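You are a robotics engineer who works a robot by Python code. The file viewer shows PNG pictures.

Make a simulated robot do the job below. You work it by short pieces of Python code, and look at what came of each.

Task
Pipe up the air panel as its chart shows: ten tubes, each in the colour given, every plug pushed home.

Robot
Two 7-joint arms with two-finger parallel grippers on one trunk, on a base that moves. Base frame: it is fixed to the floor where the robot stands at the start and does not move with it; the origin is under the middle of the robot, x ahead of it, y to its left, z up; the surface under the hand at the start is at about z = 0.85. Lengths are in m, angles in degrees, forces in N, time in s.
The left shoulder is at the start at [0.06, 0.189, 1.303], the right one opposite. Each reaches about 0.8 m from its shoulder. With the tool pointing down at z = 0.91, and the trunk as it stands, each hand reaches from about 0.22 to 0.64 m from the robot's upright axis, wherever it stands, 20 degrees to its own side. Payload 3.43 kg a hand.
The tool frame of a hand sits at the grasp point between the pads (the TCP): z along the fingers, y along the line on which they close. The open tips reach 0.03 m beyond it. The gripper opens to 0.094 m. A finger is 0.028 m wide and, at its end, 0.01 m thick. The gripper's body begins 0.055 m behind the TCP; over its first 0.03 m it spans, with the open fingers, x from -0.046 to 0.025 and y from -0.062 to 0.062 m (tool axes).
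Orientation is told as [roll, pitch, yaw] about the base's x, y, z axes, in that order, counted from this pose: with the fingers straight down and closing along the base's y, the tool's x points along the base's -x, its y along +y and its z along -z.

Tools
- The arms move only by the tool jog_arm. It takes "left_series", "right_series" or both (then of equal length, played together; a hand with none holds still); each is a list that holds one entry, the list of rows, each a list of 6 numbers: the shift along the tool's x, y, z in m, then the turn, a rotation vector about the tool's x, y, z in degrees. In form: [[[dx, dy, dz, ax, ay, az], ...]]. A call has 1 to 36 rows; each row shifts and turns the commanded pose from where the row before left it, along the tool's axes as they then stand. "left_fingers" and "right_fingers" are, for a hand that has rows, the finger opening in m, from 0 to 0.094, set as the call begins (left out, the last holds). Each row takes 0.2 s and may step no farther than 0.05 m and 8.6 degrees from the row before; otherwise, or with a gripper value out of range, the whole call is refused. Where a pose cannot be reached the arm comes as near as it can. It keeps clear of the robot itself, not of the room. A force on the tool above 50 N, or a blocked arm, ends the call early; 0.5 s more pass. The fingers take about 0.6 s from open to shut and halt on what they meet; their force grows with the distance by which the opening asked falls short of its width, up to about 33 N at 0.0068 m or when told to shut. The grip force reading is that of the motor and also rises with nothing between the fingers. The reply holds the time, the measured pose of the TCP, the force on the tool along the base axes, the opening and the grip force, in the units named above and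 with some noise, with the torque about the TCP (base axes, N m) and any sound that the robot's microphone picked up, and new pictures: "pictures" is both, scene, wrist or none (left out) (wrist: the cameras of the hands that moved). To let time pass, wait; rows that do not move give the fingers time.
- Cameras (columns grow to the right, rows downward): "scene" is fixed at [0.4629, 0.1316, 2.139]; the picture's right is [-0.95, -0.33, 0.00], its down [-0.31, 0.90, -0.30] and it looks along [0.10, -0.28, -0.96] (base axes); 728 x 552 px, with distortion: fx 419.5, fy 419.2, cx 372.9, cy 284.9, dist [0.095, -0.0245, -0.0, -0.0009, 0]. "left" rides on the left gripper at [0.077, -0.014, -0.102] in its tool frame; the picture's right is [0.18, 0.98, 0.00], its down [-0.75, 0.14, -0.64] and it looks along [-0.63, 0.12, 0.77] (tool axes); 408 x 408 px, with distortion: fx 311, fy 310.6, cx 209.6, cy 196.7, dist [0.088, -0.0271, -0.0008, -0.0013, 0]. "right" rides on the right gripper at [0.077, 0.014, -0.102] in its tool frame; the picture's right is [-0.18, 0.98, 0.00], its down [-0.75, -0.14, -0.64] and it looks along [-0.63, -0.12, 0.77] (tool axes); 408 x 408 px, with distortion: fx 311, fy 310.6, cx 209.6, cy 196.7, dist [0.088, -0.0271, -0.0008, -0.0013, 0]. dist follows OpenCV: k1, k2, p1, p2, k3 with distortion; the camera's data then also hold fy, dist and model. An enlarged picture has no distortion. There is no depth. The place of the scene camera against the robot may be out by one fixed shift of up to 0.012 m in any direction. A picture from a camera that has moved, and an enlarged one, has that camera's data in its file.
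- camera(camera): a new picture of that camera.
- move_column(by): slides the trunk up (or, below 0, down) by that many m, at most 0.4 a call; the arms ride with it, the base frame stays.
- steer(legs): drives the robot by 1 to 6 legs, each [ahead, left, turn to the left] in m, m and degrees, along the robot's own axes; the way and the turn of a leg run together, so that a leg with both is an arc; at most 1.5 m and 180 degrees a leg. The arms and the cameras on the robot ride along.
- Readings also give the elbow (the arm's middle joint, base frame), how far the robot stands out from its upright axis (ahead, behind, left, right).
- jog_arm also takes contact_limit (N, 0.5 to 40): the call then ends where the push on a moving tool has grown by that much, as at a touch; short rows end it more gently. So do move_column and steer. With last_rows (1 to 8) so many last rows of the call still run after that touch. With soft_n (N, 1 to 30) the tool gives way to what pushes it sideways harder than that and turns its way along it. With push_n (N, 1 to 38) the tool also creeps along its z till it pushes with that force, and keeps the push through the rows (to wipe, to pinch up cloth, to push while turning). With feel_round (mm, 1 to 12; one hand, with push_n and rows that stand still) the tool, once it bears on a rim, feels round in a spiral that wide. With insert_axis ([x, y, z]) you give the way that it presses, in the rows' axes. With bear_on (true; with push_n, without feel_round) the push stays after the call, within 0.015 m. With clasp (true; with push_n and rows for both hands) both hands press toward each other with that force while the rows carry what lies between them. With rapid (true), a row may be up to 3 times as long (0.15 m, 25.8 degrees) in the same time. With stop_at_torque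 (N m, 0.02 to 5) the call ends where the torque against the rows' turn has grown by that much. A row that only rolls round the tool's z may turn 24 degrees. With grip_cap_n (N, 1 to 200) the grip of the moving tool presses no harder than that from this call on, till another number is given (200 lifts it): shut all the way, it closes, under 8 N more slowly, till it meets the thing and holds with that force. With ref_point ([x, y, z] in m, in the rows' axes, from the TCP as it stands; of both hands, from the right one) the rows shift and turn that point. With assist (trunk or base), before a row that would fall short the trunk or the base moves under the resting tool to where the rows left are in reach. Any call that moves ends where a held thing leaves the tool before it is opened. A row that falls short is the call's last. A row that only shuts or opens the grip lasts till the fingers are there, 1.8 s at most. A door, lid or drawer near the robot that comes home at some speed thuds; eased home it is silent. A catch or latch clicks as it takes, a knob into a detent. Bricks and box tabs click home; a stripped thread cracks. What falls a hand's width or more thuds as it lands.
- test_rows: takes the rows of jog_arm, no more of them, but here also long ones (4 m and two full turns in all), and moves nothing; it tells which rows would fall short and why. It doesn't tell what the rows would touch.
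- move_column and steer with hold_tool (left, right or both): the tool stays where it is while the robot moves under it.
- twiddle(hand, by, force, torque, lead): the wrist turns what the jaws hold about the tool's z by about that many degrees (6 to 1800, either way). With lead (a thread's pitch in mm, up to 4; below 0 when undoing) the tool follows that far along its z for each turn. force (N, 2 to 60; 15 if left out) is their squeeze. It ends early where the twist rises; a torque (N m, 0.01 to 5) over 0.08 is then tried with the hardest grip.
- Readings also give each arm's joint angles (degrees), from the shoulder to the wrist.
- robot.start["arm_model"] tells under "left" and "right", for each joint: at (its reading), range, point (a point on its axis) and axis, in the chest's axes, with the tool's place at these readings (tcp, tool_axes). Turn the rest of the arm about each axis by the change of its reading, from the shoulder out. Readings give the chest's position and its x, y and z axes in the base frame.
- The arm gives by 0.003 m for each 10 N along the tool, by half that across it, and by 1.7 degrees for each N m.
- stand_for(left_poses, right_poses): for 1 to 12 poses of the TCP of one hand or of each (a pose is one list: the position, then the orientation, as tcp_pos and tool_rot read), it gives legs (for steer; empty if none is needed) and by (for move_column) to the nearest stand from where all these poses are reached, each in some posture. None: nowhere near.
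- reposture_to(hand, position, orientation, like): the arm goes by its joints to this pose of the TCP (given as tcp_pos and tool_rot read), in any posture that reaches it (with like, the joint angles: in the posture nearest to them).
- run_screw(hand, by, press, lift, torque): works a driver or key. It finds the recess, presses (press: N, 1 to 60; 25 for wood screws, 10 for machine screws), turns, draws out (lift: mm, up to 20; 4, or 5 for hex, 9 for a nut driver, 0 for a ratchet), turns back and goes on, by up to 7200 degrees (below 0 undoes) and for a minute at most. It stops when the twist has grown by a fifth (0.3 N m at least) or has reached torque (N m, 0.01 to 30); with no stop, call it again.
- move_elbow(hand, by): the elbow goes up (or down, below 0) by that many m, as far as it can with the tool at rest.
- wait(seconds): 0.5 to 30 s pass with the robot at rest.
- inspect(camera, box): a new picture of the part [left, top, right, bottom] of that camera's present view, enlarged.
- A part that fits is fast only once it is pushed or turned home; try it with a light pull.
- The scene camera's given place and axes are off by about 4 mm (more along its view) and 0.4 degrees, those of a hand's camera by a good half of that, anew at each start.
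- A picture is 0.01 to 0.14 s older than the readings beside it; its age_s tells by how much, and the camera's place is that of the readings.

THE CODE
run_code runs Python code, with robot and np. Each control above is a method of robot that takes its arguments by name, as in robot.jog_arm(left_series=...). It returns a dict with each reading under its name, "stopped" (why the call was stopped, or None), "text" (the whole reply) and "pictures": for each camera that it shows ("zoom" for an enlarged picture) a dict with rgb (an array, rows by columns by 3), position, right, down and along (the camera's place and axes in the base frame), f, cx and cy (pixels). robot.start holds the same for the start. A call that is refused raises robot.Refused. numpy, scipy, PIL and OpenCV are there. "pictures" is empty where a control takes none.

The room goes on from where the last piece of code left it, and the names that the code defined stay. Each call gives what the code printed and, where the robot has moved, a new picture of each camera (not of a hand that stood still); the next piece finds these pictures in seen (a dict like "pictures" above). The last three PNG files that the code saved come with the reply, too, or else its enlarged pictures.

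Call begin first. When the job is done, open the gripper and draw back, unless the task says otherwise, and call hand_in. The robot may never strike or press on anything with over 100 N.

Request:
begin()

```text
The code runs in /workdir/runs/start0.
clock: 0.0
left_tcp_pos: [0.3018, 0.2926, 1.2669]
left_tool_rot: [0.1, 0.0, 0.0]
left_wrist_force: [-0.3, 1.2, 0.0]
left_moment: [-0.02, -0.04, 0.03]
left_finger_gap: 0.0943
left_grip_force: 0.1
left_joint angles: [23.4, 2.5, -5.2, 133.3, -0.1, 49.3, -23.3]
left_elbow: [0.0899, 0.2007, 1.6199]
right_tcp_pos: [0.2248, -0.5073, 1.2015]
right_tool_rot: [-0.1, 0.1, 0.0]
right_wrist_force: [-1.0, 0.3, 0.0]
right_moment: [0.0, -0.01, -0.03]
right_finger_gap: 0.094
right_grip_force: 0.1
right_joint angles: [62.6, 16.8, 9.6, 110.6, 0.0, 43.0, -62.6]
right_elbow: [0.1271, -0.3225, 1.5804]
trunk travel left (down, up): [-0.875, 0.115]
robot x, y, heading: [0.0014, -0.0007, -0.0]
stands out: [0.353, 0.23, 0.354, 0.569]
chest position: [0.0002, -0.0009, 1.3026]
chest axes: [[1.0, 0.0, -0.0005], [0.0, 1.0, 0.0006], [0.0005, -0.0006, 1.0]]
at 0 s; pictures: scene, right, left
```

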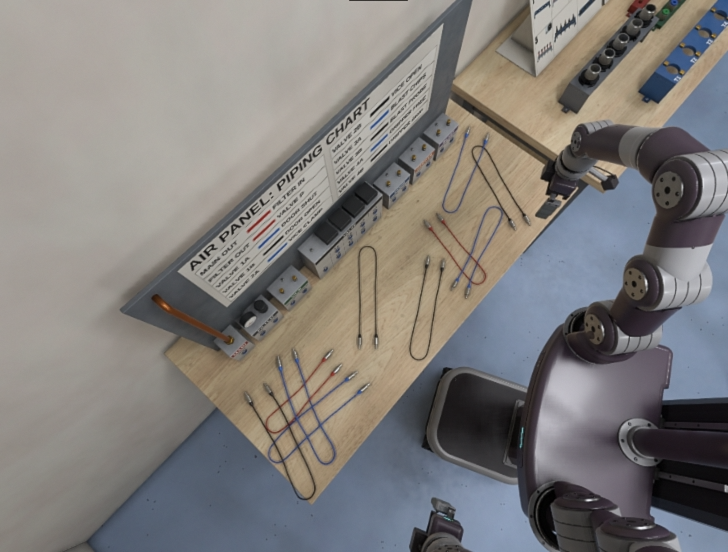

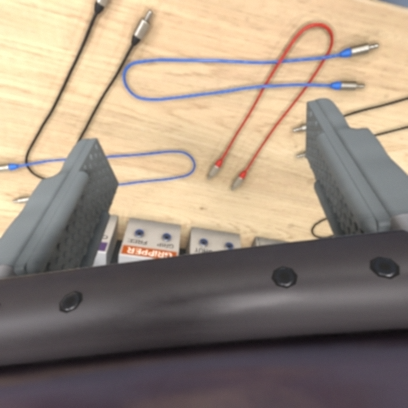

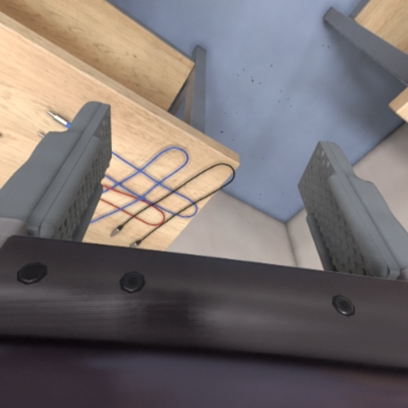

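```python
import time
print(robot.start.keys())
print(robot.start['arm_model'])
print({k:(v if k!='rgb' else v.shape) for k,v in robot.start['pictures']['scene'].items()})
from PIL import Image
r=robot.inspect(camera='scene',box=[160,150,370,330])
print({k:(v if k!='rgb' else v.shape) for k,v in r['pictures']['zoom'].items()})
r=robot.inspect(camera='scene',box=[290,10,490,210])
r=robot.inspect(camera='scene',box=[200,230,360,380])
```

```text
dict_keys(['stopped', 'text', 'clock', 'left_tcp_pos', 'left_tool_rot', 'left_wrist_force', 'left_moment', 'left_finger_gap', 'left_grip_force', 'left_joint angles', 'left_elbow', 'right_tcp_pos', 'right_tool_rot', 'right_wrist_force', 'right_moment', 'right_finger_gap', 'right_grip_force', 'right_joint angles', 'right_elbow', 'trunk travel left (down, up)', 'robot x, y, heading', 'stands out', 'chest position', 'chest axes', 'pictures', 'arm_model'])
{'left': {'at': [23.35, 2.49, -5.17, 133.33, -0.06, 49.31, -23.29], 'range': [[-129.0, 129.0], [-18.0, 155.0], [-26.0, 95.0], [2.0, 147.0], [-164.0, 164.0], [-115.0, 55.0], [-172.0, 172.0]], 'point': [[0.0594, 0.1896, -0.0997], [0.0594, 0.1897, 0.0003], [0.0656, 0.1925, 0.1589], [0.0906, 0.2034, 0.3191], [0.1716, 0.2384, 0.2891], [0.2998, 0.2936, 0.1693], [0.2998, 0.2936, 0.0993]], 'axis': [[-0.0005, 0.0006, 1.0], [-0.3964, 0.9181, -0.0008], [-0.3964, 0.9181, -0.0008], [-0.3964, 0.9181, -0.0008], [-0.6969, -0.3003, 0.6512], [-0.3958, 0.9184, 0.0], [-0.0009, -0.0004, 1.0]], 'slides': [False, False, False, False, False, False, False], 'tcp': [0.3, 0.2937, -0.0357], 'tool_axes': [[-1.0, -0.0005, -0.0009], [-0.0005, 1.0, 0.0004], [0.0009, 0.0004, -1.0]]}, 'right': {'at': [62.58, 16.77, 9.63, 110.6, -0.01, 42.99, -62.58], 'range': [[-129.0, 129.0], [-18.0, 155.0], [-26.0, 95.0], [2.0, 147.0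], [-164.0, 164.0], [-115.0, 55.0], [-172.0, 172.0]], 'point': [[0.0594, -0.188, -0.0994], [0.0594, -0.188, 0.0006], [0.0804, -0.2286, 0.1526], [0.1272, -0.3187, 0.2795], [0.166, -0.3936, 0.2399], [0.2238, -0.5051, 0.1055], [0.2239, -0.5051, 0.0355]], 'axis': [[0.0005, -0.0006, -1.0], [0.8877, 0.4604, 0.0001], [0.8877, 0.4604, 0.0001], [0.8877, 0.4604, 0.0001], [0.3144, -0.6058, -0.7308], [0.8876, 0.4605, 0.0], [0.0004, -0.0008, -1.0]], 'slides': [False, False, False, False, False, False, False], 'tcp': [0.2239, -0.5052, -0.0995], 'tool_axes': [[-1.0, 0.0, -0.0004], [0.0, 1.0, -0.0008], [0.0004, -0.0008, -1.0]]}}
{'position': array([0.4629, 0.1316, 2.139 ]), 'right': array([-0.9453, -0.3262,  0.    ]), 'down': array([-0.3116,  0.9031, -0.2954]), 'along': array([ 0.0964, -0.2793, -0.9554]), 'f': 419.5, 'cx': 372.9, 'cy': 284.9, 'fy': 419.2, 'dist': array([ 0.095 , -0.0245, -0.    , -0.0009,  0.    ]), 'model': 'radial', 'age_s': 0.086, 'rgb': (552, 728, 3)}
{'position': array([0.4629, 0.1316, 2.139 ]), 'right': array([-0.9453, -0.3262,  0.    ]), 'down': array([-0.3116,  0.9031, -0.2954]), 'along': array([ 0.0964, -0.2793, -0.9554]), 'f': 1288.0, 'cx': 687.3, 'cy': 410.6, 'age_s': 0.086, 'rgb': (549, 728, 3)}
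at 0 s; pictures: 002_zoom.png, 003_zoom.png, 004_zoom.png
```

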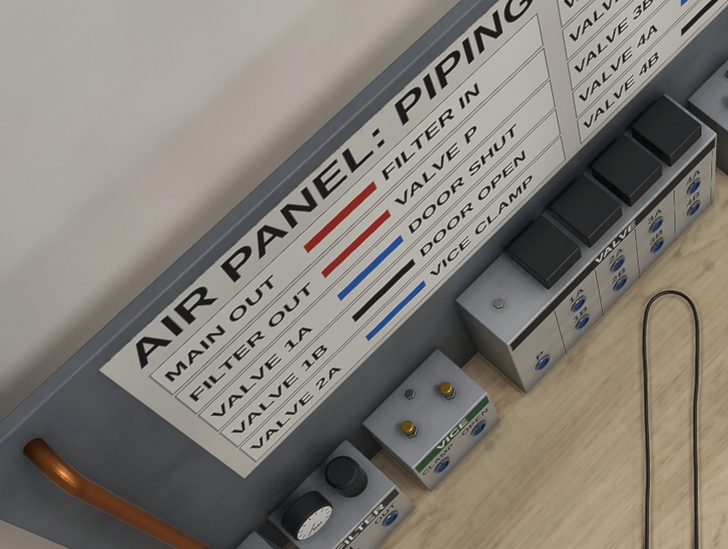

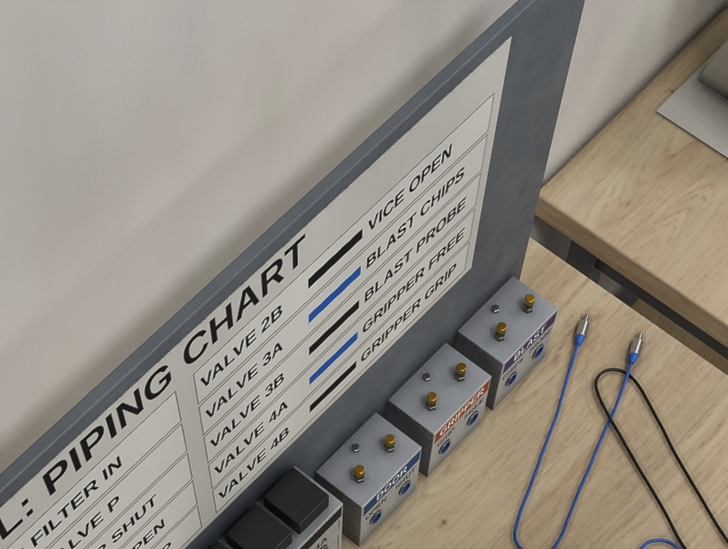

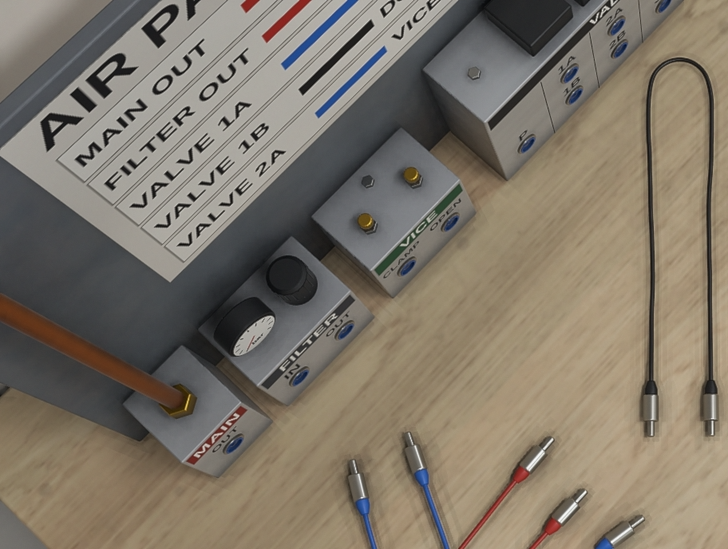

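```python
import cv2, numpy as np
from scipy.spatial.transform import Rotation as Rot
np.set_printoptions(precision=4,suppress=True,linewidth=150)
def Kmat(p): return np.array([[p['f'],0,p['cx']],[0,p.get('fy',p['f']),p['cy']],[0,0,1.]])
def ray(p,uv):
    uv=np.array(uv,float).reshape(-1,1,2)
    d=p.get('dist',None)
    n=cv2.undistortPoints(uv,Kmat(p),np.array(d,float) if d is not None else np.zeros(5)).reshape(-1,2)
    v=n[:,:1]*p['right']+n[:,1:]*p['down']+p['along']
    v/=np.linalg.norm(v,axis=1,keepdims=True)
    return v[0] if len(v)==1 else v
def onz(p,uv,z):
    v=np.atleast_2d(ray(p,uv)); t=(z-p['position'][2])/v[:,2]
    o=p['position']+v*t[:,None]
    return o[0] if len(o)==1 else o
def onplane(p,uv,p0,n):
    v=np.atleast_2d(ray(p,uv)); t=((np.array(p0)-p['position'])@n)/(v@n)
    o=p['position']+v*t[:,None]
    return o[0] if len(o)==1 else o
def proj(p,X):
    X=np.atleast_2d(X)-p['position']
    c=np.stack([X@p['right'],X@p['down'],X@p['along']],1)
    d=p.get('dist',None)
    uv,_=cv2.projectPoints(c.reshape(-1,1,3),np.zeros(3),np.zeros(3),Kmat(p),np.array(d,float) if d is not None else np.zeros(5))
    uv=uv.reshape(-1,2)
    return uv[0] if len(uv)==1 else uv
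S0=robot.start['pictures']['scene']
for n,uv in dict(c1=(165,350),c2=(313,503),c3=(451,98),e=(545,165),e2=(500,280),e3=(400,398)).items():
    print(n,onz(S0,uv,0.85))
for uv in [(247,396),(267,387),(280,359),(294,353),(329,353),(337,368),(352,375),(366,386),(361,343),(376,343),(428,261),(443,263),(428,224),(440,217),(455,285),(468,293),(467,131),(486,138),(512,223),(527,220)]:
    print(uv,onz(S0,uv,0.855))
Z=[]
for b in [[230,330,400,510],[340,200,520,380],[410,110,560,260]]:
    Z.append(robot.inspect(camera='scene',box=b)['pictures']['zoom'])
```

```text
c1 [1.1157 0.1516 0.85  ]
c2 [0.5442 0.3935 0.85  ]
c3 [ 0.5563 -1.0131  0.85  ]
e [ 0.1727 -0.8486  0.85  ]
e2 [ 0.2134 -0.3936  0.85  ]
e3 [0.4033 0.059  0.85  ]
(247, 396) [0.8291 0.1975 0.855 ]
(267, 387) [0.7846 0.156  0.855 ]
(280, 359) [0.7808 0.0688 0.855 ]
(294, 353) [0.748  0.0388 0.855 ]
(329, 353) [0.6478 0.0047 0.855 ]
(337, 368) [0.6091 0.0388 0.855 ]
(352, 375) [0.5594 0.0435 0.855 ]
(366, 386) [0.5093 0.0598 0.855 ]
(361, 343) [ 0.5661 -0.0555  0.855 ]
(376, 343) [ 0.5226 -0.0704  0.855 ]
(428, 261) [ 0.4494 -0.3793  0.855 ]
(443, 263) [ 0.4015 -0.3885  0.855 ]
(428, 224) [ 0.4879 -0.5054  0.855 ]
(440, 217) [ 0.4574 -0.5429  0.855 ]
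(455, 285) [ 0.3445 -0.329   0.855 ]
(468, 293) [ 0.2986 -0.3167  0.855 ]
(467, 131) [ 0.4631 -0.8938  0.855 ]
(486, 138) [ 0.3921 -0.887   0.855 ]
(512, 223) [ 0.2262 -0.5977  0.855 ]
(527, 220) [ 0.1825 -0.6238  0.855 ]
at 0 s; pictures: 005_zoom.png, 006_zoom.png, 007_zoom.png
```

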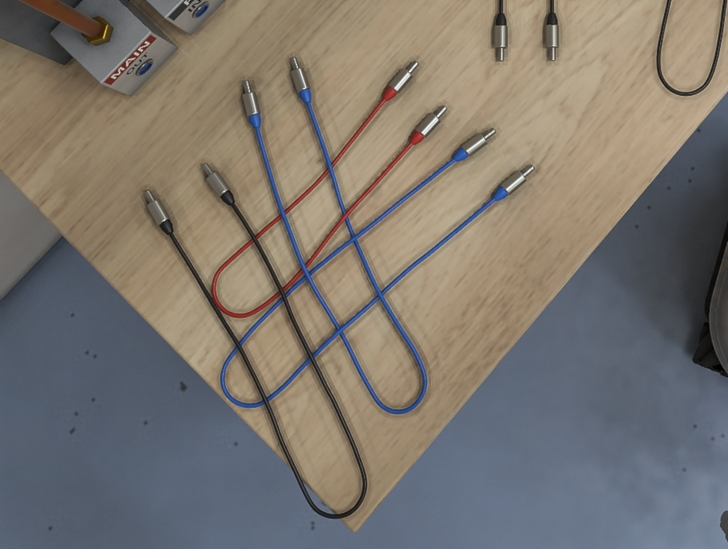

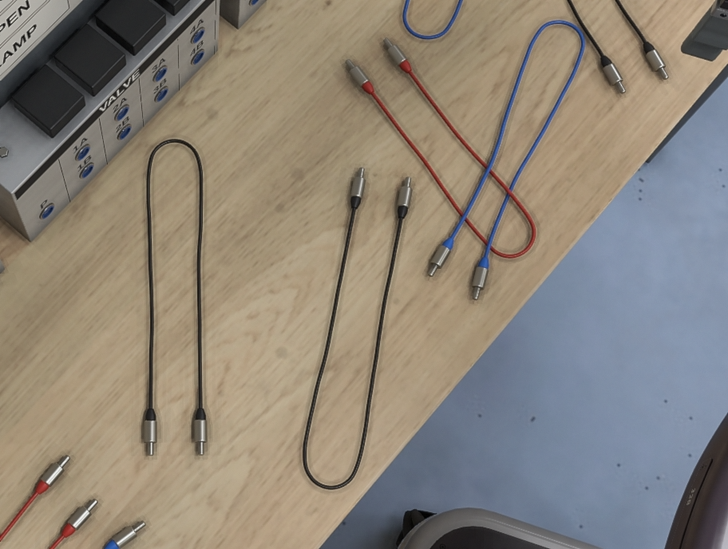

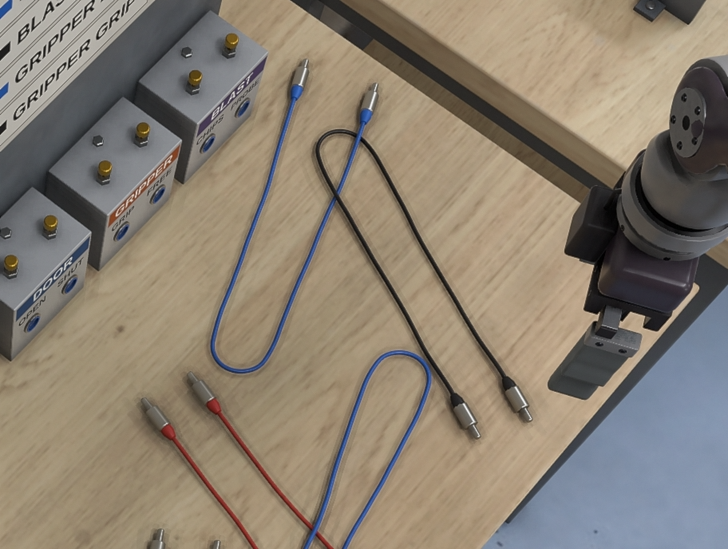

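```python
ZA=robot.inspect(camera='scene',box=[205,260,325,370])['pictures']['zoom']
ZB=robot.inspect(camera='scene',box=[285,180,405,290])['pictures']['zoom']
ZC=robot.inspect(camera='scene',box=[360,105,480,215])['pictures']['zoom']
print(ZA['rgb'].shape)
```

```text
(549, 728, 3)
at 0 s; pictures: 008_zoom.png, 009_zoom.png, 010_zoom.png
```

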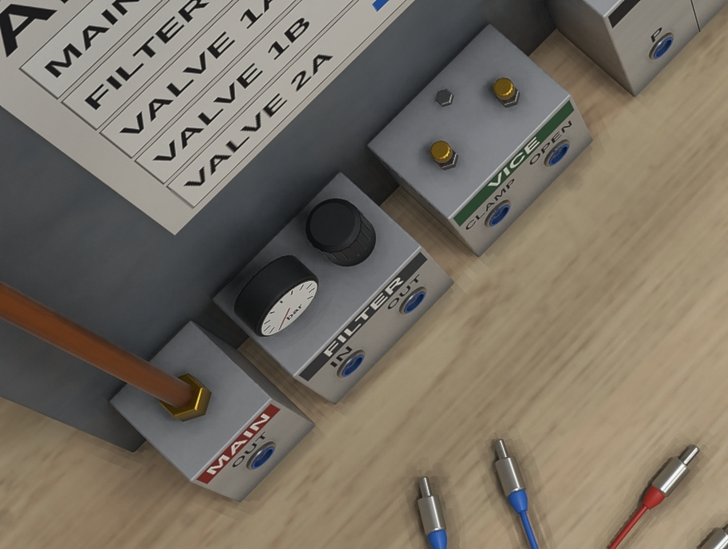

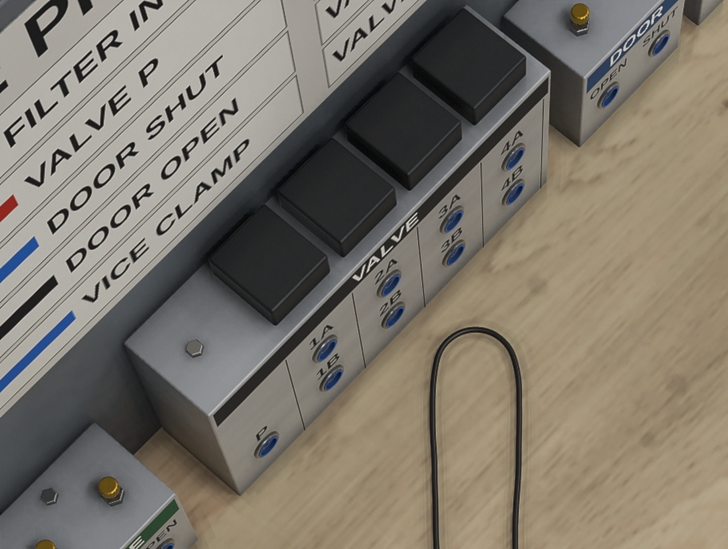

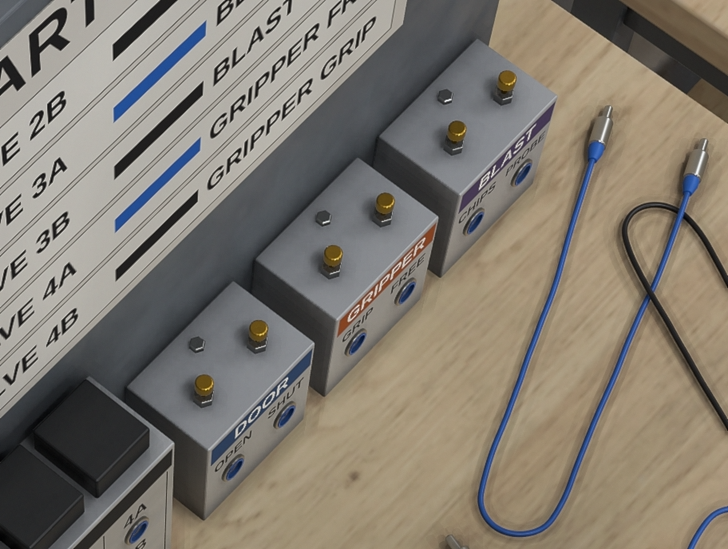

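```python
bc=[onz(ZA,p,0.85) for p in [(241,501),(314,427),(334,404),(452,284),(480,256),(592,141),(634,95)]]+[onz(ZB,p,0.85) for p in [(240,494),(546,186),(580,146)]]+[onz(ZC,p,0.85) for p in [(203,519),(324,396),(441,277)]]
bc=np.array(bc); print(bc)
c=bc.mean(0); U,Sv,Vt=np.linalg.svd(bc[:,:2]-c[:2]); vv=np.r_[Vt[0],0]; 
if vv[1]<0: vv=-vv
uu=np.array([vv[1],-vv[0],0]); print(uu,vv,np.degrees(np.arctan2(uu[1],uu[0])),(bc-c)@uu, c@uu)
ports_px={'MAIN':(ZA,(262,456)),'FIN':(ZA,(351,364)),'FOUT':(ZA,(413,301)),'VCLAMP':(ZA,(498,215)),'VOPEN':(ZA,(558,154)),
'P':(ZB,(267,445)),'1A':(ZB,(325,349)),'1B':(ZB,(332,379)),'2A':(ZB,(389,283)),'2B':(ZB,(393,315)),'3A':(ZB,(452,219)),'3B':(ZB,(454,253)),'4A':(ZB,(513,157)),'4B':(ZB,(513,193)),
'DOPEN':(ZC,(234,468)),'DSHUT':(ZC,(286,415)),'GGRIP':(ZC,(357,343)),'GFREE':(ZC,(406,293)),'BCHIPS':(ZC,(474,223)),'BPROBE':(ZC,(522,174))}
for k,(p,uv) in ports_px.items():
    X=onplane(p,uv,c-0.003*uu,uu); print(k,X, round(X@vv,4))
for nm,p,uv in [('main top',ZA,(191,479)),('filter top',ZA,(294,376)),('vice top',ZA,(450,217)),('valve top',ZB,(211,414)),('door top',ZC,(209,450))]:
    print(nm,onplane(p,uv,c,uu))
for n,uv in dict(c1=(165,350),c2=(313,503),c3=(451,98),e=(545,165),e2=(500,280),e3=(400,398)).items():
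    X=onz(S0,uv,0.85); print(n,X@uu,X@vv)
X=onz(ZA,(133,452),0.85); print('board',X@uu,X@vv)
```

```text
[[ 0.8922  0.1116  0.85  ]
 [ 0.8684  0.0557  0.85  ]
 [ 0.8625  0.0386  0.85  ]
 [ 0.8229 -0.0551  0.85  ]
 [ 0.8132 -0.0775  0.85  ]
 [ 0.7742 -0.171   0.85  ]
 [ 0.76   -0.2086  0.85  ]
 [ 0.7594 -0.2087  0.85  ]
 [ 0.6432 -0.4799  0.85  ]
 [ 0.6309 -0.5157  0.85  ]
 [ 0.6318 -0.5157  0.85  ]
 [ 0.5832 -0.6307  0.85  ]
 [ 0.5345 -0.7462  0.85  ]]
[ 0.9229 -0.385   0.    ] [ 0.385   0.9229 -0.    ] -22.642038555902563 [-0.0002 -0.0006  0.0005  0.     -0.0003 -0.0003  0.0011  0.0006 -0.0023  0.0002  0.001   0.0004 -0.0001] 0.7806649251241593
MAIN [0.8776 0.084  0.8912] 0.4154
FIN [0.8494 0.0162 0.8926] 0.3419
FOUT [ 0.8294 -0.0316  0.892 ] 0.2902
VCLAMP [ 0.8015 -0.0985  0.8907] 0.2177
VOPEN [ 0.7814 -0.1468  0.8902] 0.1653
P [ 0.7453 -0.2332  0.8924] 0.0717
1A [ 0.7225 -0.2879  0.9432] 0.0125
1B [ 0.7224 -0.2882  0.8917] 0.0121
2A [ 0.7003 -0.3412  0.9444] -0.0453
2B [ 0.7003 -0.3411  0.8941] -0.0453
3A [ 0.678  -0.3946  0.9443] -0.1032
3B [ 0.6779 -0.3948  0.8935] -0.1034
4A [ 0.656  -0.4474  0.9443] -0.1604
4B [ 0.6559 -0.4477  0.893 ] -0.1607
DOPEN [ 0.6189 -0.5364  0.8917] -0.2568
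DSHUT [ 0.5987 -0.5846  0.8914] -0.3091
GGRIP [ 0.5707 -0.6519  0.8905] -0.382
GFREE [ 0.5509 -0.6993  0.8903] -0.4333
BCHIPS [ 0.5231 -0.766   0.891 ] -0.5056
BPROBE [ 0.503  -0.8142  0.8908] -0.5578
main top [0.8922 0.111  0.9456]
filter top [0.8617 0.038  0.9435]
vice top [ 0.8132 -0.0783  0.9442]
valve top [ 0.7586 -0.2093  0.9986]
door top [ 0.631  -0.515   0.9443]
c1 0.9713472772176834 0.5694734109100652
c2 0.35072436649803657 0.5726800439346414
c3 0.9034411791999668 -0.7208674677425332
e 0.4861011659774005 -0.7166694534818016
e2 0.34850531526429396 -0.2810734531911474
e3 0.34954915193184527 0.20972091686232938
board 0.8517161997379867 0.4700767160396329
at 0 s; pictures: none, as the robot has not moved
```

```python
for z in (0.05,0.15,0.25): print(z,onz(S0,[(447,368),(422,447),(470,366),(445,460)],z))
r=robot.inspect(camera='scene',box=[380,300,600,520])
r=robot.inspect(camera='scene',box=[510,110,640,230])
r=robot.inspect(camera='left',box=[0,0,408,408])
print(r['pictures']['zoom']['rgb'].shape,{k:v for k,v in r['pictures']['zoom'].items() if k!='rgb'})
```

```text
0.05 [[ 0.1929 -0.1954  0.05  ]
 [ 0.2055  0.185   0.05  ]
 [ 0.0902 -0.2418  0.05  ]
 [ 0.0916  0.202   0.05  ]]
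0.15 [[ 0.2058 -0.1797  0.15  ]
 [ 0.2178  0.1825  0.15  ]
 [ 0.108  -0.2239  0.15  ]
 [ 0.1094  0.1986  0.15  ]]
0.25 [[ 0.2188 -0.1641  0.25  ]
 [ 0.2301  0.1799  0.25  ]
 [ 0.1259 -0.206   0.25  ]
 [ 0.1272  0.1953  0.25  ]]
(408, 408, 3) {'position': array([0.2245, 0.2781, 1.3687]), 'right': array([-0.185 ,  0.9827,  0.0025]), 'down': array([0.7532, 0.1402, 0.6426]), 'along': array([ 0.6311,  0.1209, -0.7661]), 'f': 320.3, 'cx': 208.8, 'cy': 196.6, 'age_s': 0.111}
at 0 s; pictures: 011_zoom.png, 012_zoom.png, 013_zoom.png
```

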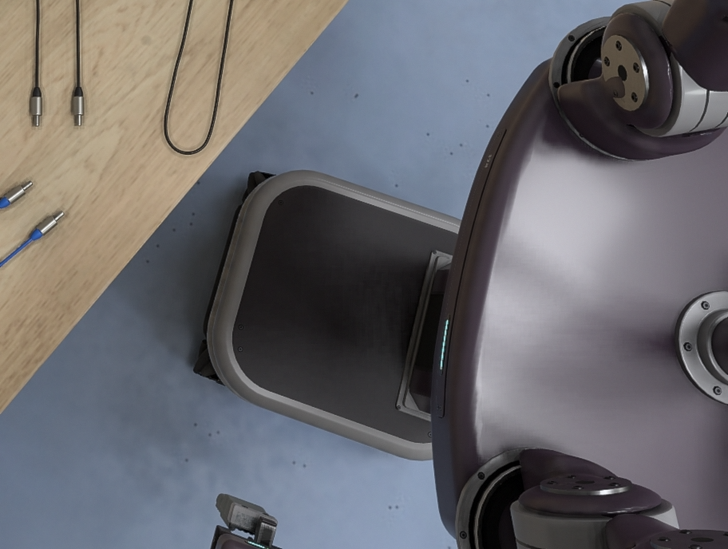

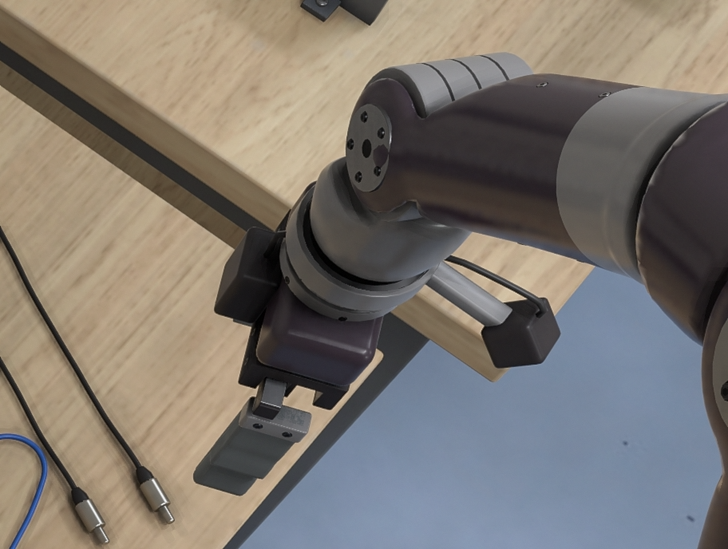

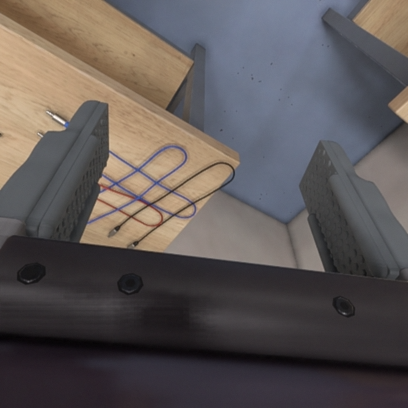

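```python
PHI=-22.64
BR=Rot.from_euler('z',PHI,degrees=True).as_matrix()   # bench->base
def toB(p): return np.asarray(p,float)@BR.T     # bench -> base
def toU(p): return np.asarray(p,float)@BR       # base -> bench
R0=np.diag([-1.,1,-1])
def rpy2R(rpy): return Rot.from_euler('xyz',rpy,degrees=True).as_matrix()@R0
def R2rpy(R): return Rot.from_matrix(R@R0).as_euler('xyz',degrees=True)
def HR(h,tilt,roll=0): return rpy2R([roll,-tilt,h])   # orientation in bench frame
def camU(p):
    q=dict(p)
    for k in ('position','right','down','along'): q[k]=toU(p[k])
    return q
ST={'r':robot.start}
def upd(r): 
    ST['r']=r; return r
def pose(hand,r=None):
    r=r or ST['r']
    return toU(r[hand+'_tcp_pos']), BR.T@rpy2R(r[hand+'_tool_rot'])
def basepose(r=None):
    r=r or ST['r']; x,y,h=r['robot x, y, heading']; p=toU([x,y,0]); return np.array([p[0],p[1],h-PHI])
def show(r=None,hands=('left','right')):
    r=r or ST['r']
    print('t',r['clock'],'stopped',r['stopped'],'base',basepose(r),'chest z',r['chest position'][2])
    for h in hands:
        p,R=pose(h,r); print(' ',h,p,R2rpy(R).round(1),'F',toU(r[h+'_wrist_force']).round(1),'gap',r[h+'_finger_gap'],'grip',r[h+'_grip_force'],'q',r[h+'_joint angles'])
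t0=time.time()
r=upd(robot.steer(legs=[[0,0,PHI]])); print(time.time()-t0); show(); print(r['text'])
P=[]
t0=time.time()
for i in range(6):
    r=upd(robot.wait(seconds=0.5)); P.append(np.r_[r['left_tcp_pos'],r['left_tool_rot'],r['right_tcp_pos'],r['right_tool_rot'],r['robot x, y, heading']])
print(np.array(P), time.time()-t0)
```

```text
2.6948180198669434
t 1.5 stopped None base [-0.0014  0.0011 -0.06  ] chest z 1.3033
  left [0.301  0.2924 1.2664] [0.2 0.1 0. ] F [ 0.5  0.1 -0.2] gap 0.0943 grip 0.0 q [23.3, 2.6, -5.1, 133.3, -0.2, 49.3, -23.1]
  right [ 0.2263 -0.5059  1.2011] [ 0.1 -0.1  0. ] F [0.3 0.3 0. ] gap 0.094 grip 0.1 q [62.6, 16.8, 9.6, 110.6, 0.1, 43.1, -62.7]
clock: 1.5
left_tcp_pos: [0.3904, 0.154, 1.2664]
left_tool_rot: [0.2, 0.1, -22.6]
left_wrist_force: [0.5, -0.1, -0.2]
left_moment: [-0.02, 0.01, -0.04]
left_finger_gap: 0.0943
left_grip_force: 0.0
left_joint angles: [23.3, 2.6, -5.1, 133.3, -0.2, 49.3, -23.1]
left_elbow: [0.165, 0.1511, 1.6215]
right_tcp_pos: [0.0141, -0.554, 1.2011]
right_tool_rot: [0.1, -0.1, -22.6]
right_wrist_force: [0.4, 0.2, 0.0]
right_moment: [-0.01, -0.05, 0.01]
right_finger_gap: 0.094
right_grip_force: 0.1
right_joint angles: [62.6, 16.8, 9.6, 110.6, 0.1, 43.1, -62.7]
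right_elbow: [-0.0016, -0.343, 1.5836]
trunk travel left (down, up): [-0.875, 0.115]
robot x, y, heading: [-0.0009, 0.0016, -22.7]
stands out: [0.353, 0.264, 0.354, 0.569]
chest position: [-0.0004, -0.0014, 1.3033]
chest axes: [[0.9236, -0.3833, -0.0003], [0.3833, 0.9236, 0.001], [-0.0001, -0.0011, 1.0]]
[[  0.3907   0.1542   1.2663   0.1      0.     -22.6      0.0144  -0.5537   1.2012   0.1      0.1    -22.6     -0.0009   0.0016 -22.7   ]
 [  0.3908   0.1544   1.2662   0.1      0.     -22.6      0.0149  -0.5543   1.2034   0.1      0.1    -22.6     -0.0009   0.0016 -22.7   ]
 [  0.3908   0.1544   1.2662   0.1      0.     -22.6      0.0149  -0.5543   1.2034   0.1      0.1    -22.6     -0.0009   0.0016 -22.7   ]
 [  0.3908   0.1544   1.2662   0.1      0.     -22.6      0.0149  -0.5543   1.2034   0.1      0.1    -22.6     -0.0009   0.0016 -22.7   ]
 [  0.3908   0.1544   1.2662   0.1      0.     -22.6      0.0149  -0.5543   1.2033   0.1      0.1    -22.6     -0.0009   0.0016 -22.7   ]
 [  0.3908   0.1544   1.2662   0.1      0.     -22.6      0.0149  -0.5543   1.2033   0.1      0.1    -22.6     -0.0009   0.0016 -22.7   ]] 1.9085853099822998
at 5 s; pictures: scene, right, left
```

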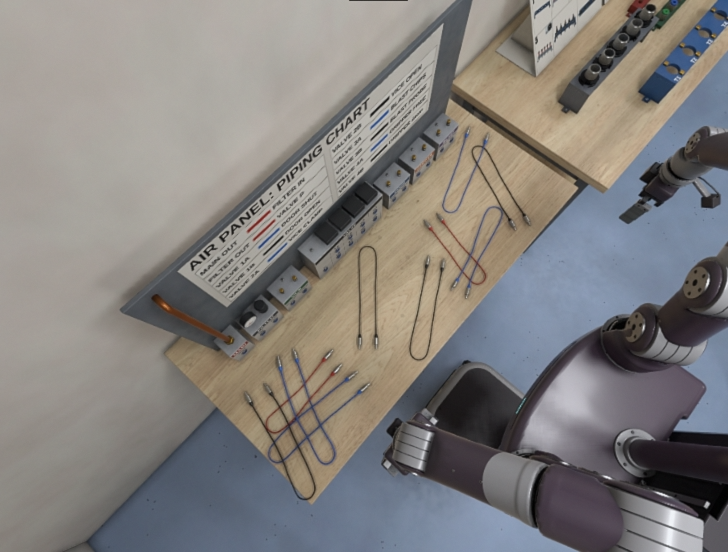

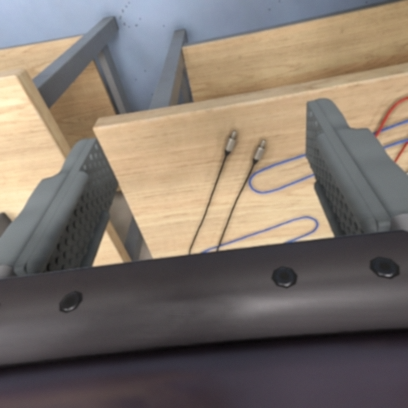

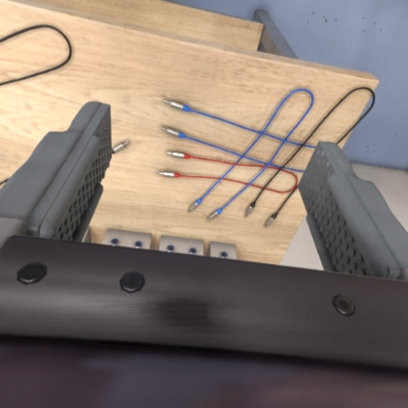

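```python
from PIL import Image, ImageDraw
import os
def zoom(cam,box):
    r=robot.inspect(camera=cam,box=[int(b) for b in box]); return camU(r['pictures']['zoom'])
SU=camU(S0)
def ortho_from(pics,u0,u1,v0,v1,res,z=0.856):
    H=int(round((u1-u0)/res)); W=int(round((v1-v0)/res))
    uu_,vv_=np.meshgrid(u1-(np.arange(H)+.5)*res, v1-(np.arange(W)+.5)*res,indexing='ij')
    X=np.stack([uu_,vv_,np.full_like(uu_,z)],-1).reshape(-1,3)
    out=np.zeros((H,W,3),np.uint8); best=np.full((H,W),-1.0)
    for p in pics:
        D=X-p['position']; zc=D@p['along']
        x=(D@p['right'])/zc; y=(D@p['down'])/zc
        if p.get('dist',None) is not None:
            k=p['dist']; r2=x*x+y*y; s=1+k[0]*r2+k[1]*r2*r2
            x,y=x*s+2*k[2]*x*y+k[3]*(r2+2*x*x), y*s+k[2]*(r2+2*y*y)+2*k[3]*x*y
        mx=(x*p['f']+p['cx']).reshape(H,W).astype(np.float32); my=(y*p.get('fy',p['f'])+p['cy']).reshape(H,W).astype(np.float32)
        h,w=p['rgb'].shape[:2]
        m=np.minimum(np.minimum(mx,w-1-mx),np.minimum(my,h-1-my)); m[zc.reshape(H,W)<=0.01]=-1
        im=cv2.remap(np.ascontiguousarray(p['rgb']).astype(np.uint8),mx,my,cv2.INTER_CUBIC)
        sel=(m>best)&(m>=0); out[sel]=im[sel]; best[sel]=m[sel]
    return out
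def grid(im,u1,v1,res,step=0.05):
    I=Image.fromarray(im); d=ImageDraw.Draw(I,'RGBA'); H,W=im.shape[:2]
    for u in np.arange(np.ceil((u1-H*res)/step)*step,u1,step):
        y=(u1-u)/res-.5; d.line([(0,y),(W,y)],fill=(255,255,255,50)); d.text((2,y-10),'%.2f'%u,fill=(255,255,0,255))
    for v in np.arange(np.ceil((v1-W*res)/step)*step,v1,step):
        x=(v1-v)/res-.5; d.line([(x,0),(x,H)],fill=(255,255,255,50)); d.text((x+2,H-12),'%.2f'%v,fill=(255,255,0,255))
    return I
def scene_tiles(u0,u1,v0,v1,size=0.33):
    nv=int(np.ceil((v1-v0)/size)); nu=int(np.ceil((u1-u0)/0.55)); pics=[]
    for i in range(nv):
      for j in range(nu):
        a,b=v0+(v1-v0)*i/nv,v0+(v1-v0)*(i+1)/nv; c_,d_=u0+(u1-u0)*j/nu,u0+(u1-u0)*(j+1)/nu
        uv=proj(SU,[[c_,a,.856],[c_,b,.856],[d_,a,.856],[d_,b,.856]])
        pics.append(zoom('scene',[max(0,uv[:,0].min()-3),max(0,uv[:,1].min()-3),min(728,uv[:,0].max()+3),min(552,uv[:,1].max()+3)]))
    return pics
def bmap(u0=0.3,u1=0.85,v0=-0.75,v1=0.62,res=0.001,name='map.png'):
    pics=scene_tiles(u0,u1,v0,v1); im=ortho_from(pics,u0,u1,v0,v1,res); grid(im,u1,v1,res).save(name); return im
M0=bmap()
```

```text
at 5 s; pictures: map.png
```

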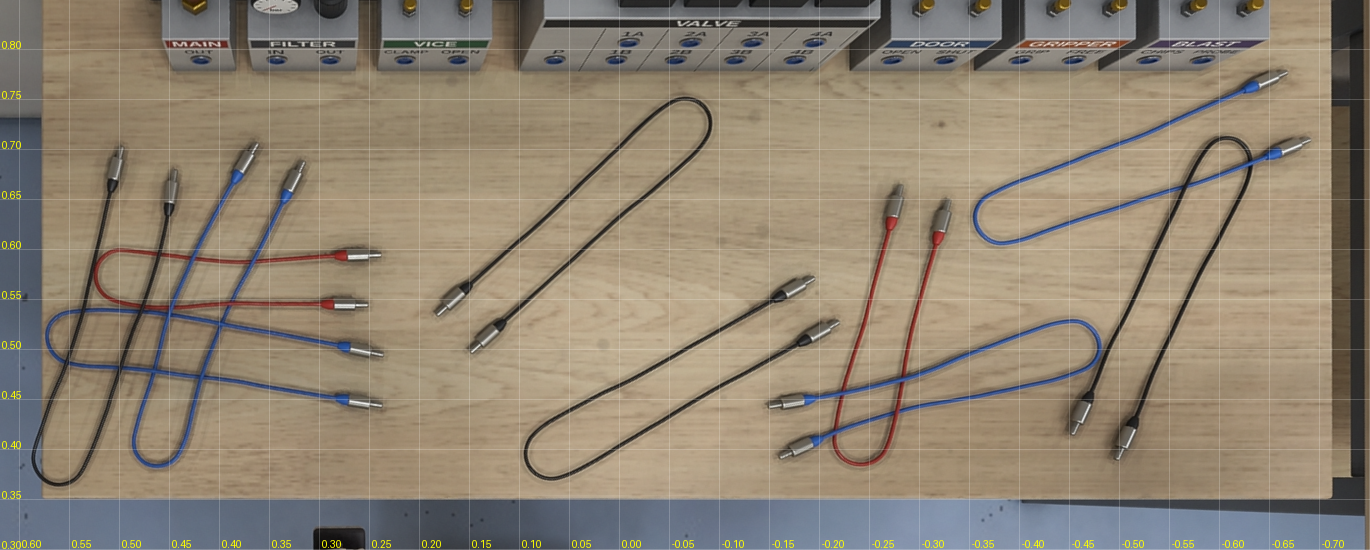

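```python
AM=robot.start['arm_model']
from scipy.optimize import least_squares
def _rod(a,t):
    K=np.array([[0,-a[2],a[1]],[a[2],0,-a[0]],[-a[1],a[0],0]]); return np.eye(3)+np.sin(t)*K+(1-np.cos(t))*K@K
AMn={h:dict(at=np.array(AM[h]['at']),rng=np.array(AM[h]['range']),pt=np.array(AM[h]['point']),ax=np.array(AM[h]['axis'])/np.linalg.norm(AM[h]['axis'],axis=1)[:,None],tcp=np.array(AM[h]['tcp']),R=Rot.from_matrix(np.array(AM[h]['tool_axes']).T).as_matrix()) for h in AM}
def fk(hand,q,full=False):
    m=AMn[hand]; R=np.eye(3); t=np.zeros(3); pts=[];axs=[]
    for i in range(7):
        pts.append(R@m['pt'][i]+t); axs.append(R@m['ax'][i])
        Ri=_rod(m['ax'][i],np.radians(q[i]-m['at'][i])); t=t+R@(m['pt'][i]-Ri@m['pt'][i]); R=R@Ri
    if full: return R@m['tcp']+t,R@m['R'],np.array(pts),np.array(axs)
    return R@m['tcp']+t,R@m['R']
def ik(hand,p,R,q0,iters=80):
    # p,R in chest frame; damped LS with joint-centering in the null space
    m=AMn[hand]; lo,hi=m['rng'][:,0],m['rng'][:,1]; q=np.array(q0,float)
    for it in range(iters):
        pp,RR,pts,axs=fk(hand,q,True)
        e=np.r_[p-pp,0.2*Rot.from_matrix(R@RR.T).as_rotvec()]
        J=np.vstack([np.cross(axs,pp-pts).T,0.2*axs.T])
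        Ji=J.T@np.linalg.inv(J@J.T+1e-5*np.eye(6))
        g=(1/np.maximum(q-lo,2)**2-1/np.maximum(hi-q,2)**2)*30
        g=np.clip(g,-0.1,0.1) if it<iters-12 else 0*g
        dq=Ji@e+(np.eye(7)-Ji@J)@g
        n=np.abs(dq).max()
        if n>0.3: dq*=0.3/n
        q=np.clip(q+np.degrees(dq),lo,hi)
    pp,RR=fk(hand,q); err=np.linalg.norm(np.r_[p-pp,0.2*Rot.from_matrix(R@RR.T).as_rotvec()])
    return q,err,np.minimum(q-lo,hi-q)
def ikU(hand,p,R,base,cz,q0=None,iters=60):
    Rb=Rot.from_euler('z',base[2],degrees=True).as_matrix()
    pc=Rb.T@(np.array(p)-np.array([base[0],base[1],cz])); Rc=Rb.T@R
    if q0 is None:
        s=1 if hand=='left' else -1
        w=pc-0.205*Rc[:,2]; az=np.degrees(np.arctan2(w[1]-s*0.189,w[0]-0.06))
        yaw=np.degrees(np.arctan2(-Rc[0,1],Rc[1,1]))
        j7=((yaw-az+180)%360-180)*s
        q0=[s*az,40,30,70,0,10,np.clip(j7,-165,165)]
    return ik(hand,pc,Rc,q0,iters)
r=ST['r']
for h in ('left','right'):
    p,R=fk(h,r[h+'_joint angles']); print(p+[0,0,r['chest position'][2]],R2rpy(R),pose(h)[0])
for cz in (1.15,1.3,1.4):
  for ub in (0.0,0.08):
    q,e,mg=ikU('right',[0.76,-0.19,0.91],HR(0,30),[ub,0,0],cz); print('insert',cz,ub,q.round(0),round(e,4))
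for hd in (-135,-90,-45,45,90,135,165):
    q,e,mg=ikU('right',[0.45,-0.19,0.875],HR(hd,25),[0.0,0,0],1.3); print(hd,q.round(0),round(e,4))
```

```text
[0.3003 0.2937 1.2669] [ 0.0348 -0.003   0.0424] [0.3013 0.2929 1.2662]
[ 0.2242 -0.5047  1.2038] [ 0.0549  0.0218 -0.0073] [ 0.2271 -0.5059  1.2033]
insert 1.15 0.0 [  0.  99. -14.  16.   0.  49.  -0.] 0.0079
insert 1.15 0.08 [ 0. 56. 19. 57.  0. 18. -1.] 0.0
insert 1.3 0.0 [  0. 114. -15.  14.   0.  37.  -0.] 0.0419
insert 1.3 0.08 [ 0. 84. 12. 42.  1. 12. -1.] 0.0
insert 1.4 0.0 [  0. 110.  -8.  30.   0.  18.  -0.] 0.0846
insert 1.4 0.08 [  0. 112.  -7.  32.   0.  13.  -1.] 0.0167
-135 [ -7.  76.  18.  60. -20.  47. 159.] 0.0
-90 [-12.  61.  42.  59. -49.  33. 147.] 0.0
-45 [-10.  44.  72.  51. -94.  20. 147.] 0.0
45 [  11.   44.   71.   51.   93.   21. -147.] 0.0
90 [  13.   61.   42.   59.   49.   33. -148.] 0.0
135 [   8.   76.   18.   60.   20.   47. -160.] 0.0
165 [   3.   81.   12.   57.    6.   54. -172.] 0.0028
at 5 s; pictures: none, as the robot has not moved
```

```python
from scipy.spatial.transform import Slerp
def rows_to(p0,Ra,p1,Rb,step=0.03,astep=7.0,ease=True,nmin=1):
    d=np.linalg.norm(p1-p0); rv=Rot.from_matrix(Ra.T@Rb).as_rotvec(); a=np.degrees(np.linalg.norm(rv))
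    n=int(max(nmin,np.ceil(d/step),np.ceil(a/astep)))
    w=np.ones(n)
    if ease and n>=2: w=np.r_[0.5,np.ones(n-1),0.5]
    s=np.r_[0,np.cumsum(w)]/w.sum(); rows=[]
    for i in range(len(w)):
        Ri=Ra@Rot.from_rotvec(rv*s[i]).as_matrix()
        rows.append([float(x) for x in np.r_[Ri.T@((p1-p0)*(s[i+1]-s[i])),np.degrees(rv*(s[i+1]-s[i]))]])
    return rows
def jog(hand,rows,fingers=None,**kw):
    a={hand+'_series':[rows]}
    if fingers is not None: a[hand+'_fingers']=float(fingers)
    a.update(kw); r=upd(robot.jog_arm(**a))
    if r['stopped']: print('STOPPED:',r['stopped'])
    ex=extra(r)
    if ex: print('NOTE:',ex)
    return r
_std=('clock','left_','right_','trunk travel','robot x','stands out','chest ')
def extra(r): return ' | '.join(l for l in r['text'].split('\n') if not l.startswith(_std))
def test(hand,rows): return robot.test_rows(**{hand+'_series':[rows]})
def path(hand,wps,step=0.03,astep=7.0,fingers=None,**kw):
    p0,Ra=pose(hand); rows=[]
    for p1,Rb in wps:
        p1=np.array(p1,float); Rb=Ra if Rb is None else Rb
        rows+=rows_to(p0,Ra,p1,Rb,step,astep); p0,Ra=p1,Rb
    while rows:
        r=jog(hand,rows[:36],fingers,**kw); rows=rows[36:]
        if r['stopped']: break
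    return r
def err(hand,p,R):
    pp,RR=pose(hand); return np.array(p)-pp, np.degrees(np.linalg.norm(Rot.from_matrix(RR.T@R).as_rotvec()))
def goto(hand,p,R=None,fix=0,tol=0.0004,**kw):
    if R is None: R=pose(hand)[1]
    r=path(hand,[(p,R)],**kw)
    for i in range(fix):
        if r['stopped']: break
        e,a=err(hand,p,R)
        if np.linalg.norm(e)<tol and a<0.25: break
        p0,Ra=pose(hand); r=jog(hand,rows_to(p0,Ra,np.array(p,float),R)+[[0]*6])
    e,a=err(hand,p,R)
    if np.linalg.norm(e)>0.004 or a>1.5: print('goto off',e,a)
    return r
def drive(u,v,h=0,**kw):
    b=basepose(); d=Rot.from_euler('z',-b[2],degrees=True).apply([u-b[0],v-b[1],0])
    legs=[[float(d[0]),float(d[1]),0.0]]
    if abs(h-b[2])>1.0: legs.append([0,0,float(h-b[2])])
    r=upd(robot.steer(legs=legs,**kw))
    if r['stopped']: print('STOPPED',r['stopped'])
    ex=extra(r)
    if ex: print('NOTE:',ex)
    return r
def column(z,**kw):
    r=upd(robot.move_column(by=float(z-ST['r']['chest position'][2]),**kw))
    if r['stopped']: print('STOPPED',r['stopped'])
    return r
t0=time.time()
drive(0.09,0.0); column(1.24); show()
p0,Ra=pose('right'); print(test('right',rows_to(p0,Ra,np.array([0.62,-0.12,1.0]),HR(0,30)))['text'])
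goto('right',[0.62,-0.12,1.0],HR(0,30),fix=1); show(); print(time.time()-t0)
```

```text
t 7.5 stopped None base [ 0.0908 -0.0002 -0.06  ] chest z 1.2402
  left [0.3908 0.2917 1.2022] [0.1 0.  0. ] F [-0.1  0.1  0. ] gap 0.0943 grip 0.0 q [23.3, 2.6, -5.1, 133.3, -0.1, 49.1, -23.2]
  right [ 0.3171 -0.5079  1.1397] [0. 0. 0.] F [ 0.3 -0.1  0. ] gap 0.094 grip 0.1 q [62.5, 16.8, 9.6, 110.6, 0.0, 43.1, -62.5]
every row is in reach
NOTE: right joints allow a turn about the tool's z of: [320.0, -150.0]
NOTE: right joints allow a turn about the tool's z of: [320.0, -150.0]
t 13.3 stopped None base [ 0.0908 -0.0002 -0.06  ] chest z 1.2389
  left [0.3916 0.2937 1.2023] [0.1 0.1 0. ] F [-0.3 -0.7  0.2] gap 0.0943 grip 0.0 q [23.3, 2.6, -5.1, 133.3, -0.1, 49.1, -23.2]
  right [ 0.6199 -0.1184  0.9994] [  0.  -30.2   0. ] F [ 0.1 -0.2 -0.2] gap 0.094 grip 0.1 q [-10.7, 21.1, 50.9, 81.3, 60.5, -6.2, -51.0]
7.528854131698608
at 13 s; pictures: scene, right, left
```

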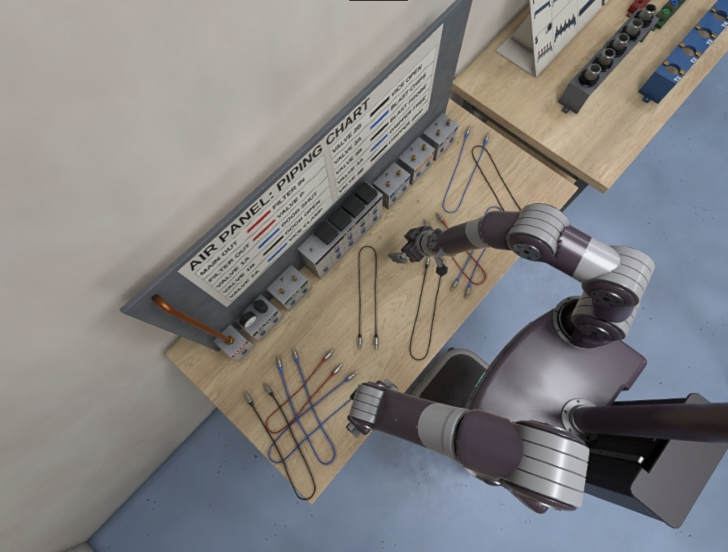

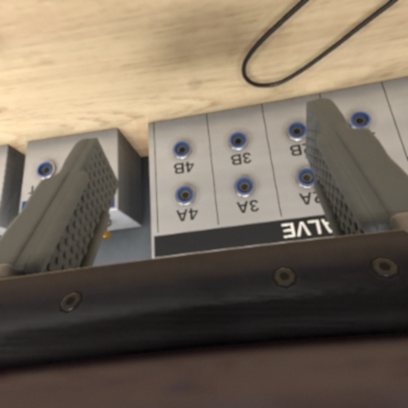

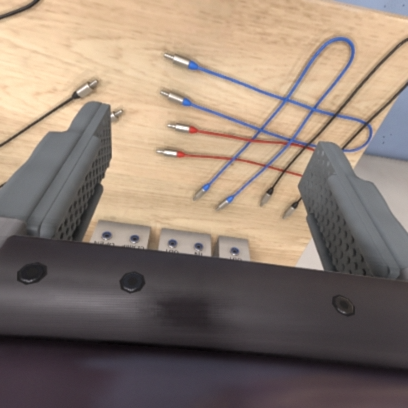

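```python
_std=_std+('right joints allow','left joints allow')
PORT={k:toU(onplane(p,uv,c-0.003*uu,uu)) for k,(p,uv) in ports_px.items()}
goto('right',[0.71,-0.16,0.93],HR(0,30),fix=1); show()
def cam(name): return camU(robot.camera(camera=name)['pictures'][name])
C=cam('right')
def zoom_at(name,C,X,half=34):
    uv=proj(C,X); h,w=C['rgb'].shape[:2]
    x=np.clip(uv[0],half,w-half); y=np.clip(uv[1],half,h-half)
    return zoom(name,[round(x-half),round(y-half),round(x+half),round(y+half)])
print(proj(C,PORT['4B']),proj(C,PORT['4A']))
z1=zoom_at('right',C,PORT['4B']); z2=zoom_at('right',C,PORT['4A'])
print({k:v for k,v in z1.items() if k!='rgb'},z1['rgb'].shape)
```

```text
t 15.6 stopped None base [ 0.0908 -0.0002 -0.06  ] chest z 1.2389
  left [0.3916 0.2937 1.2023] [0.1 0.1 0. ] F [-0.6 -0.5  0. ] gap 0.0943 grip 0.0 q [23.4, 2.5, -5.1, 133.4, -0.1, 49.1, -23.3]
  right [ 0.7099 -0.1592  0.9304] [ -0.1 -29.8   0.1] F [0.6 0.6 0.4] gap 0.094 grip 0.0 q [-3.6, 56.8, 19.7, 74.6, 61.4, -2.0, -58.3]
[219.9209 167.982 ] [229.1261 244.7644]
{'position': array([ 0.5927, -0.146 ,  0.9819]), 'right': array([0.1578, 0.9834, 0.0891]), 'down': array([ 0.3347, -0.1381,  0.9322]), 'along': array([ 0.9291, -0.1174, -0.3509]), 'f': 1867.4, 'cx': 141.7, 'cy': 375.7, 'age_s': 0.103} (408, 408, 3)
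at 16 s; pictures: scene, right, 036_zoom.png, 037_zoom.png
```

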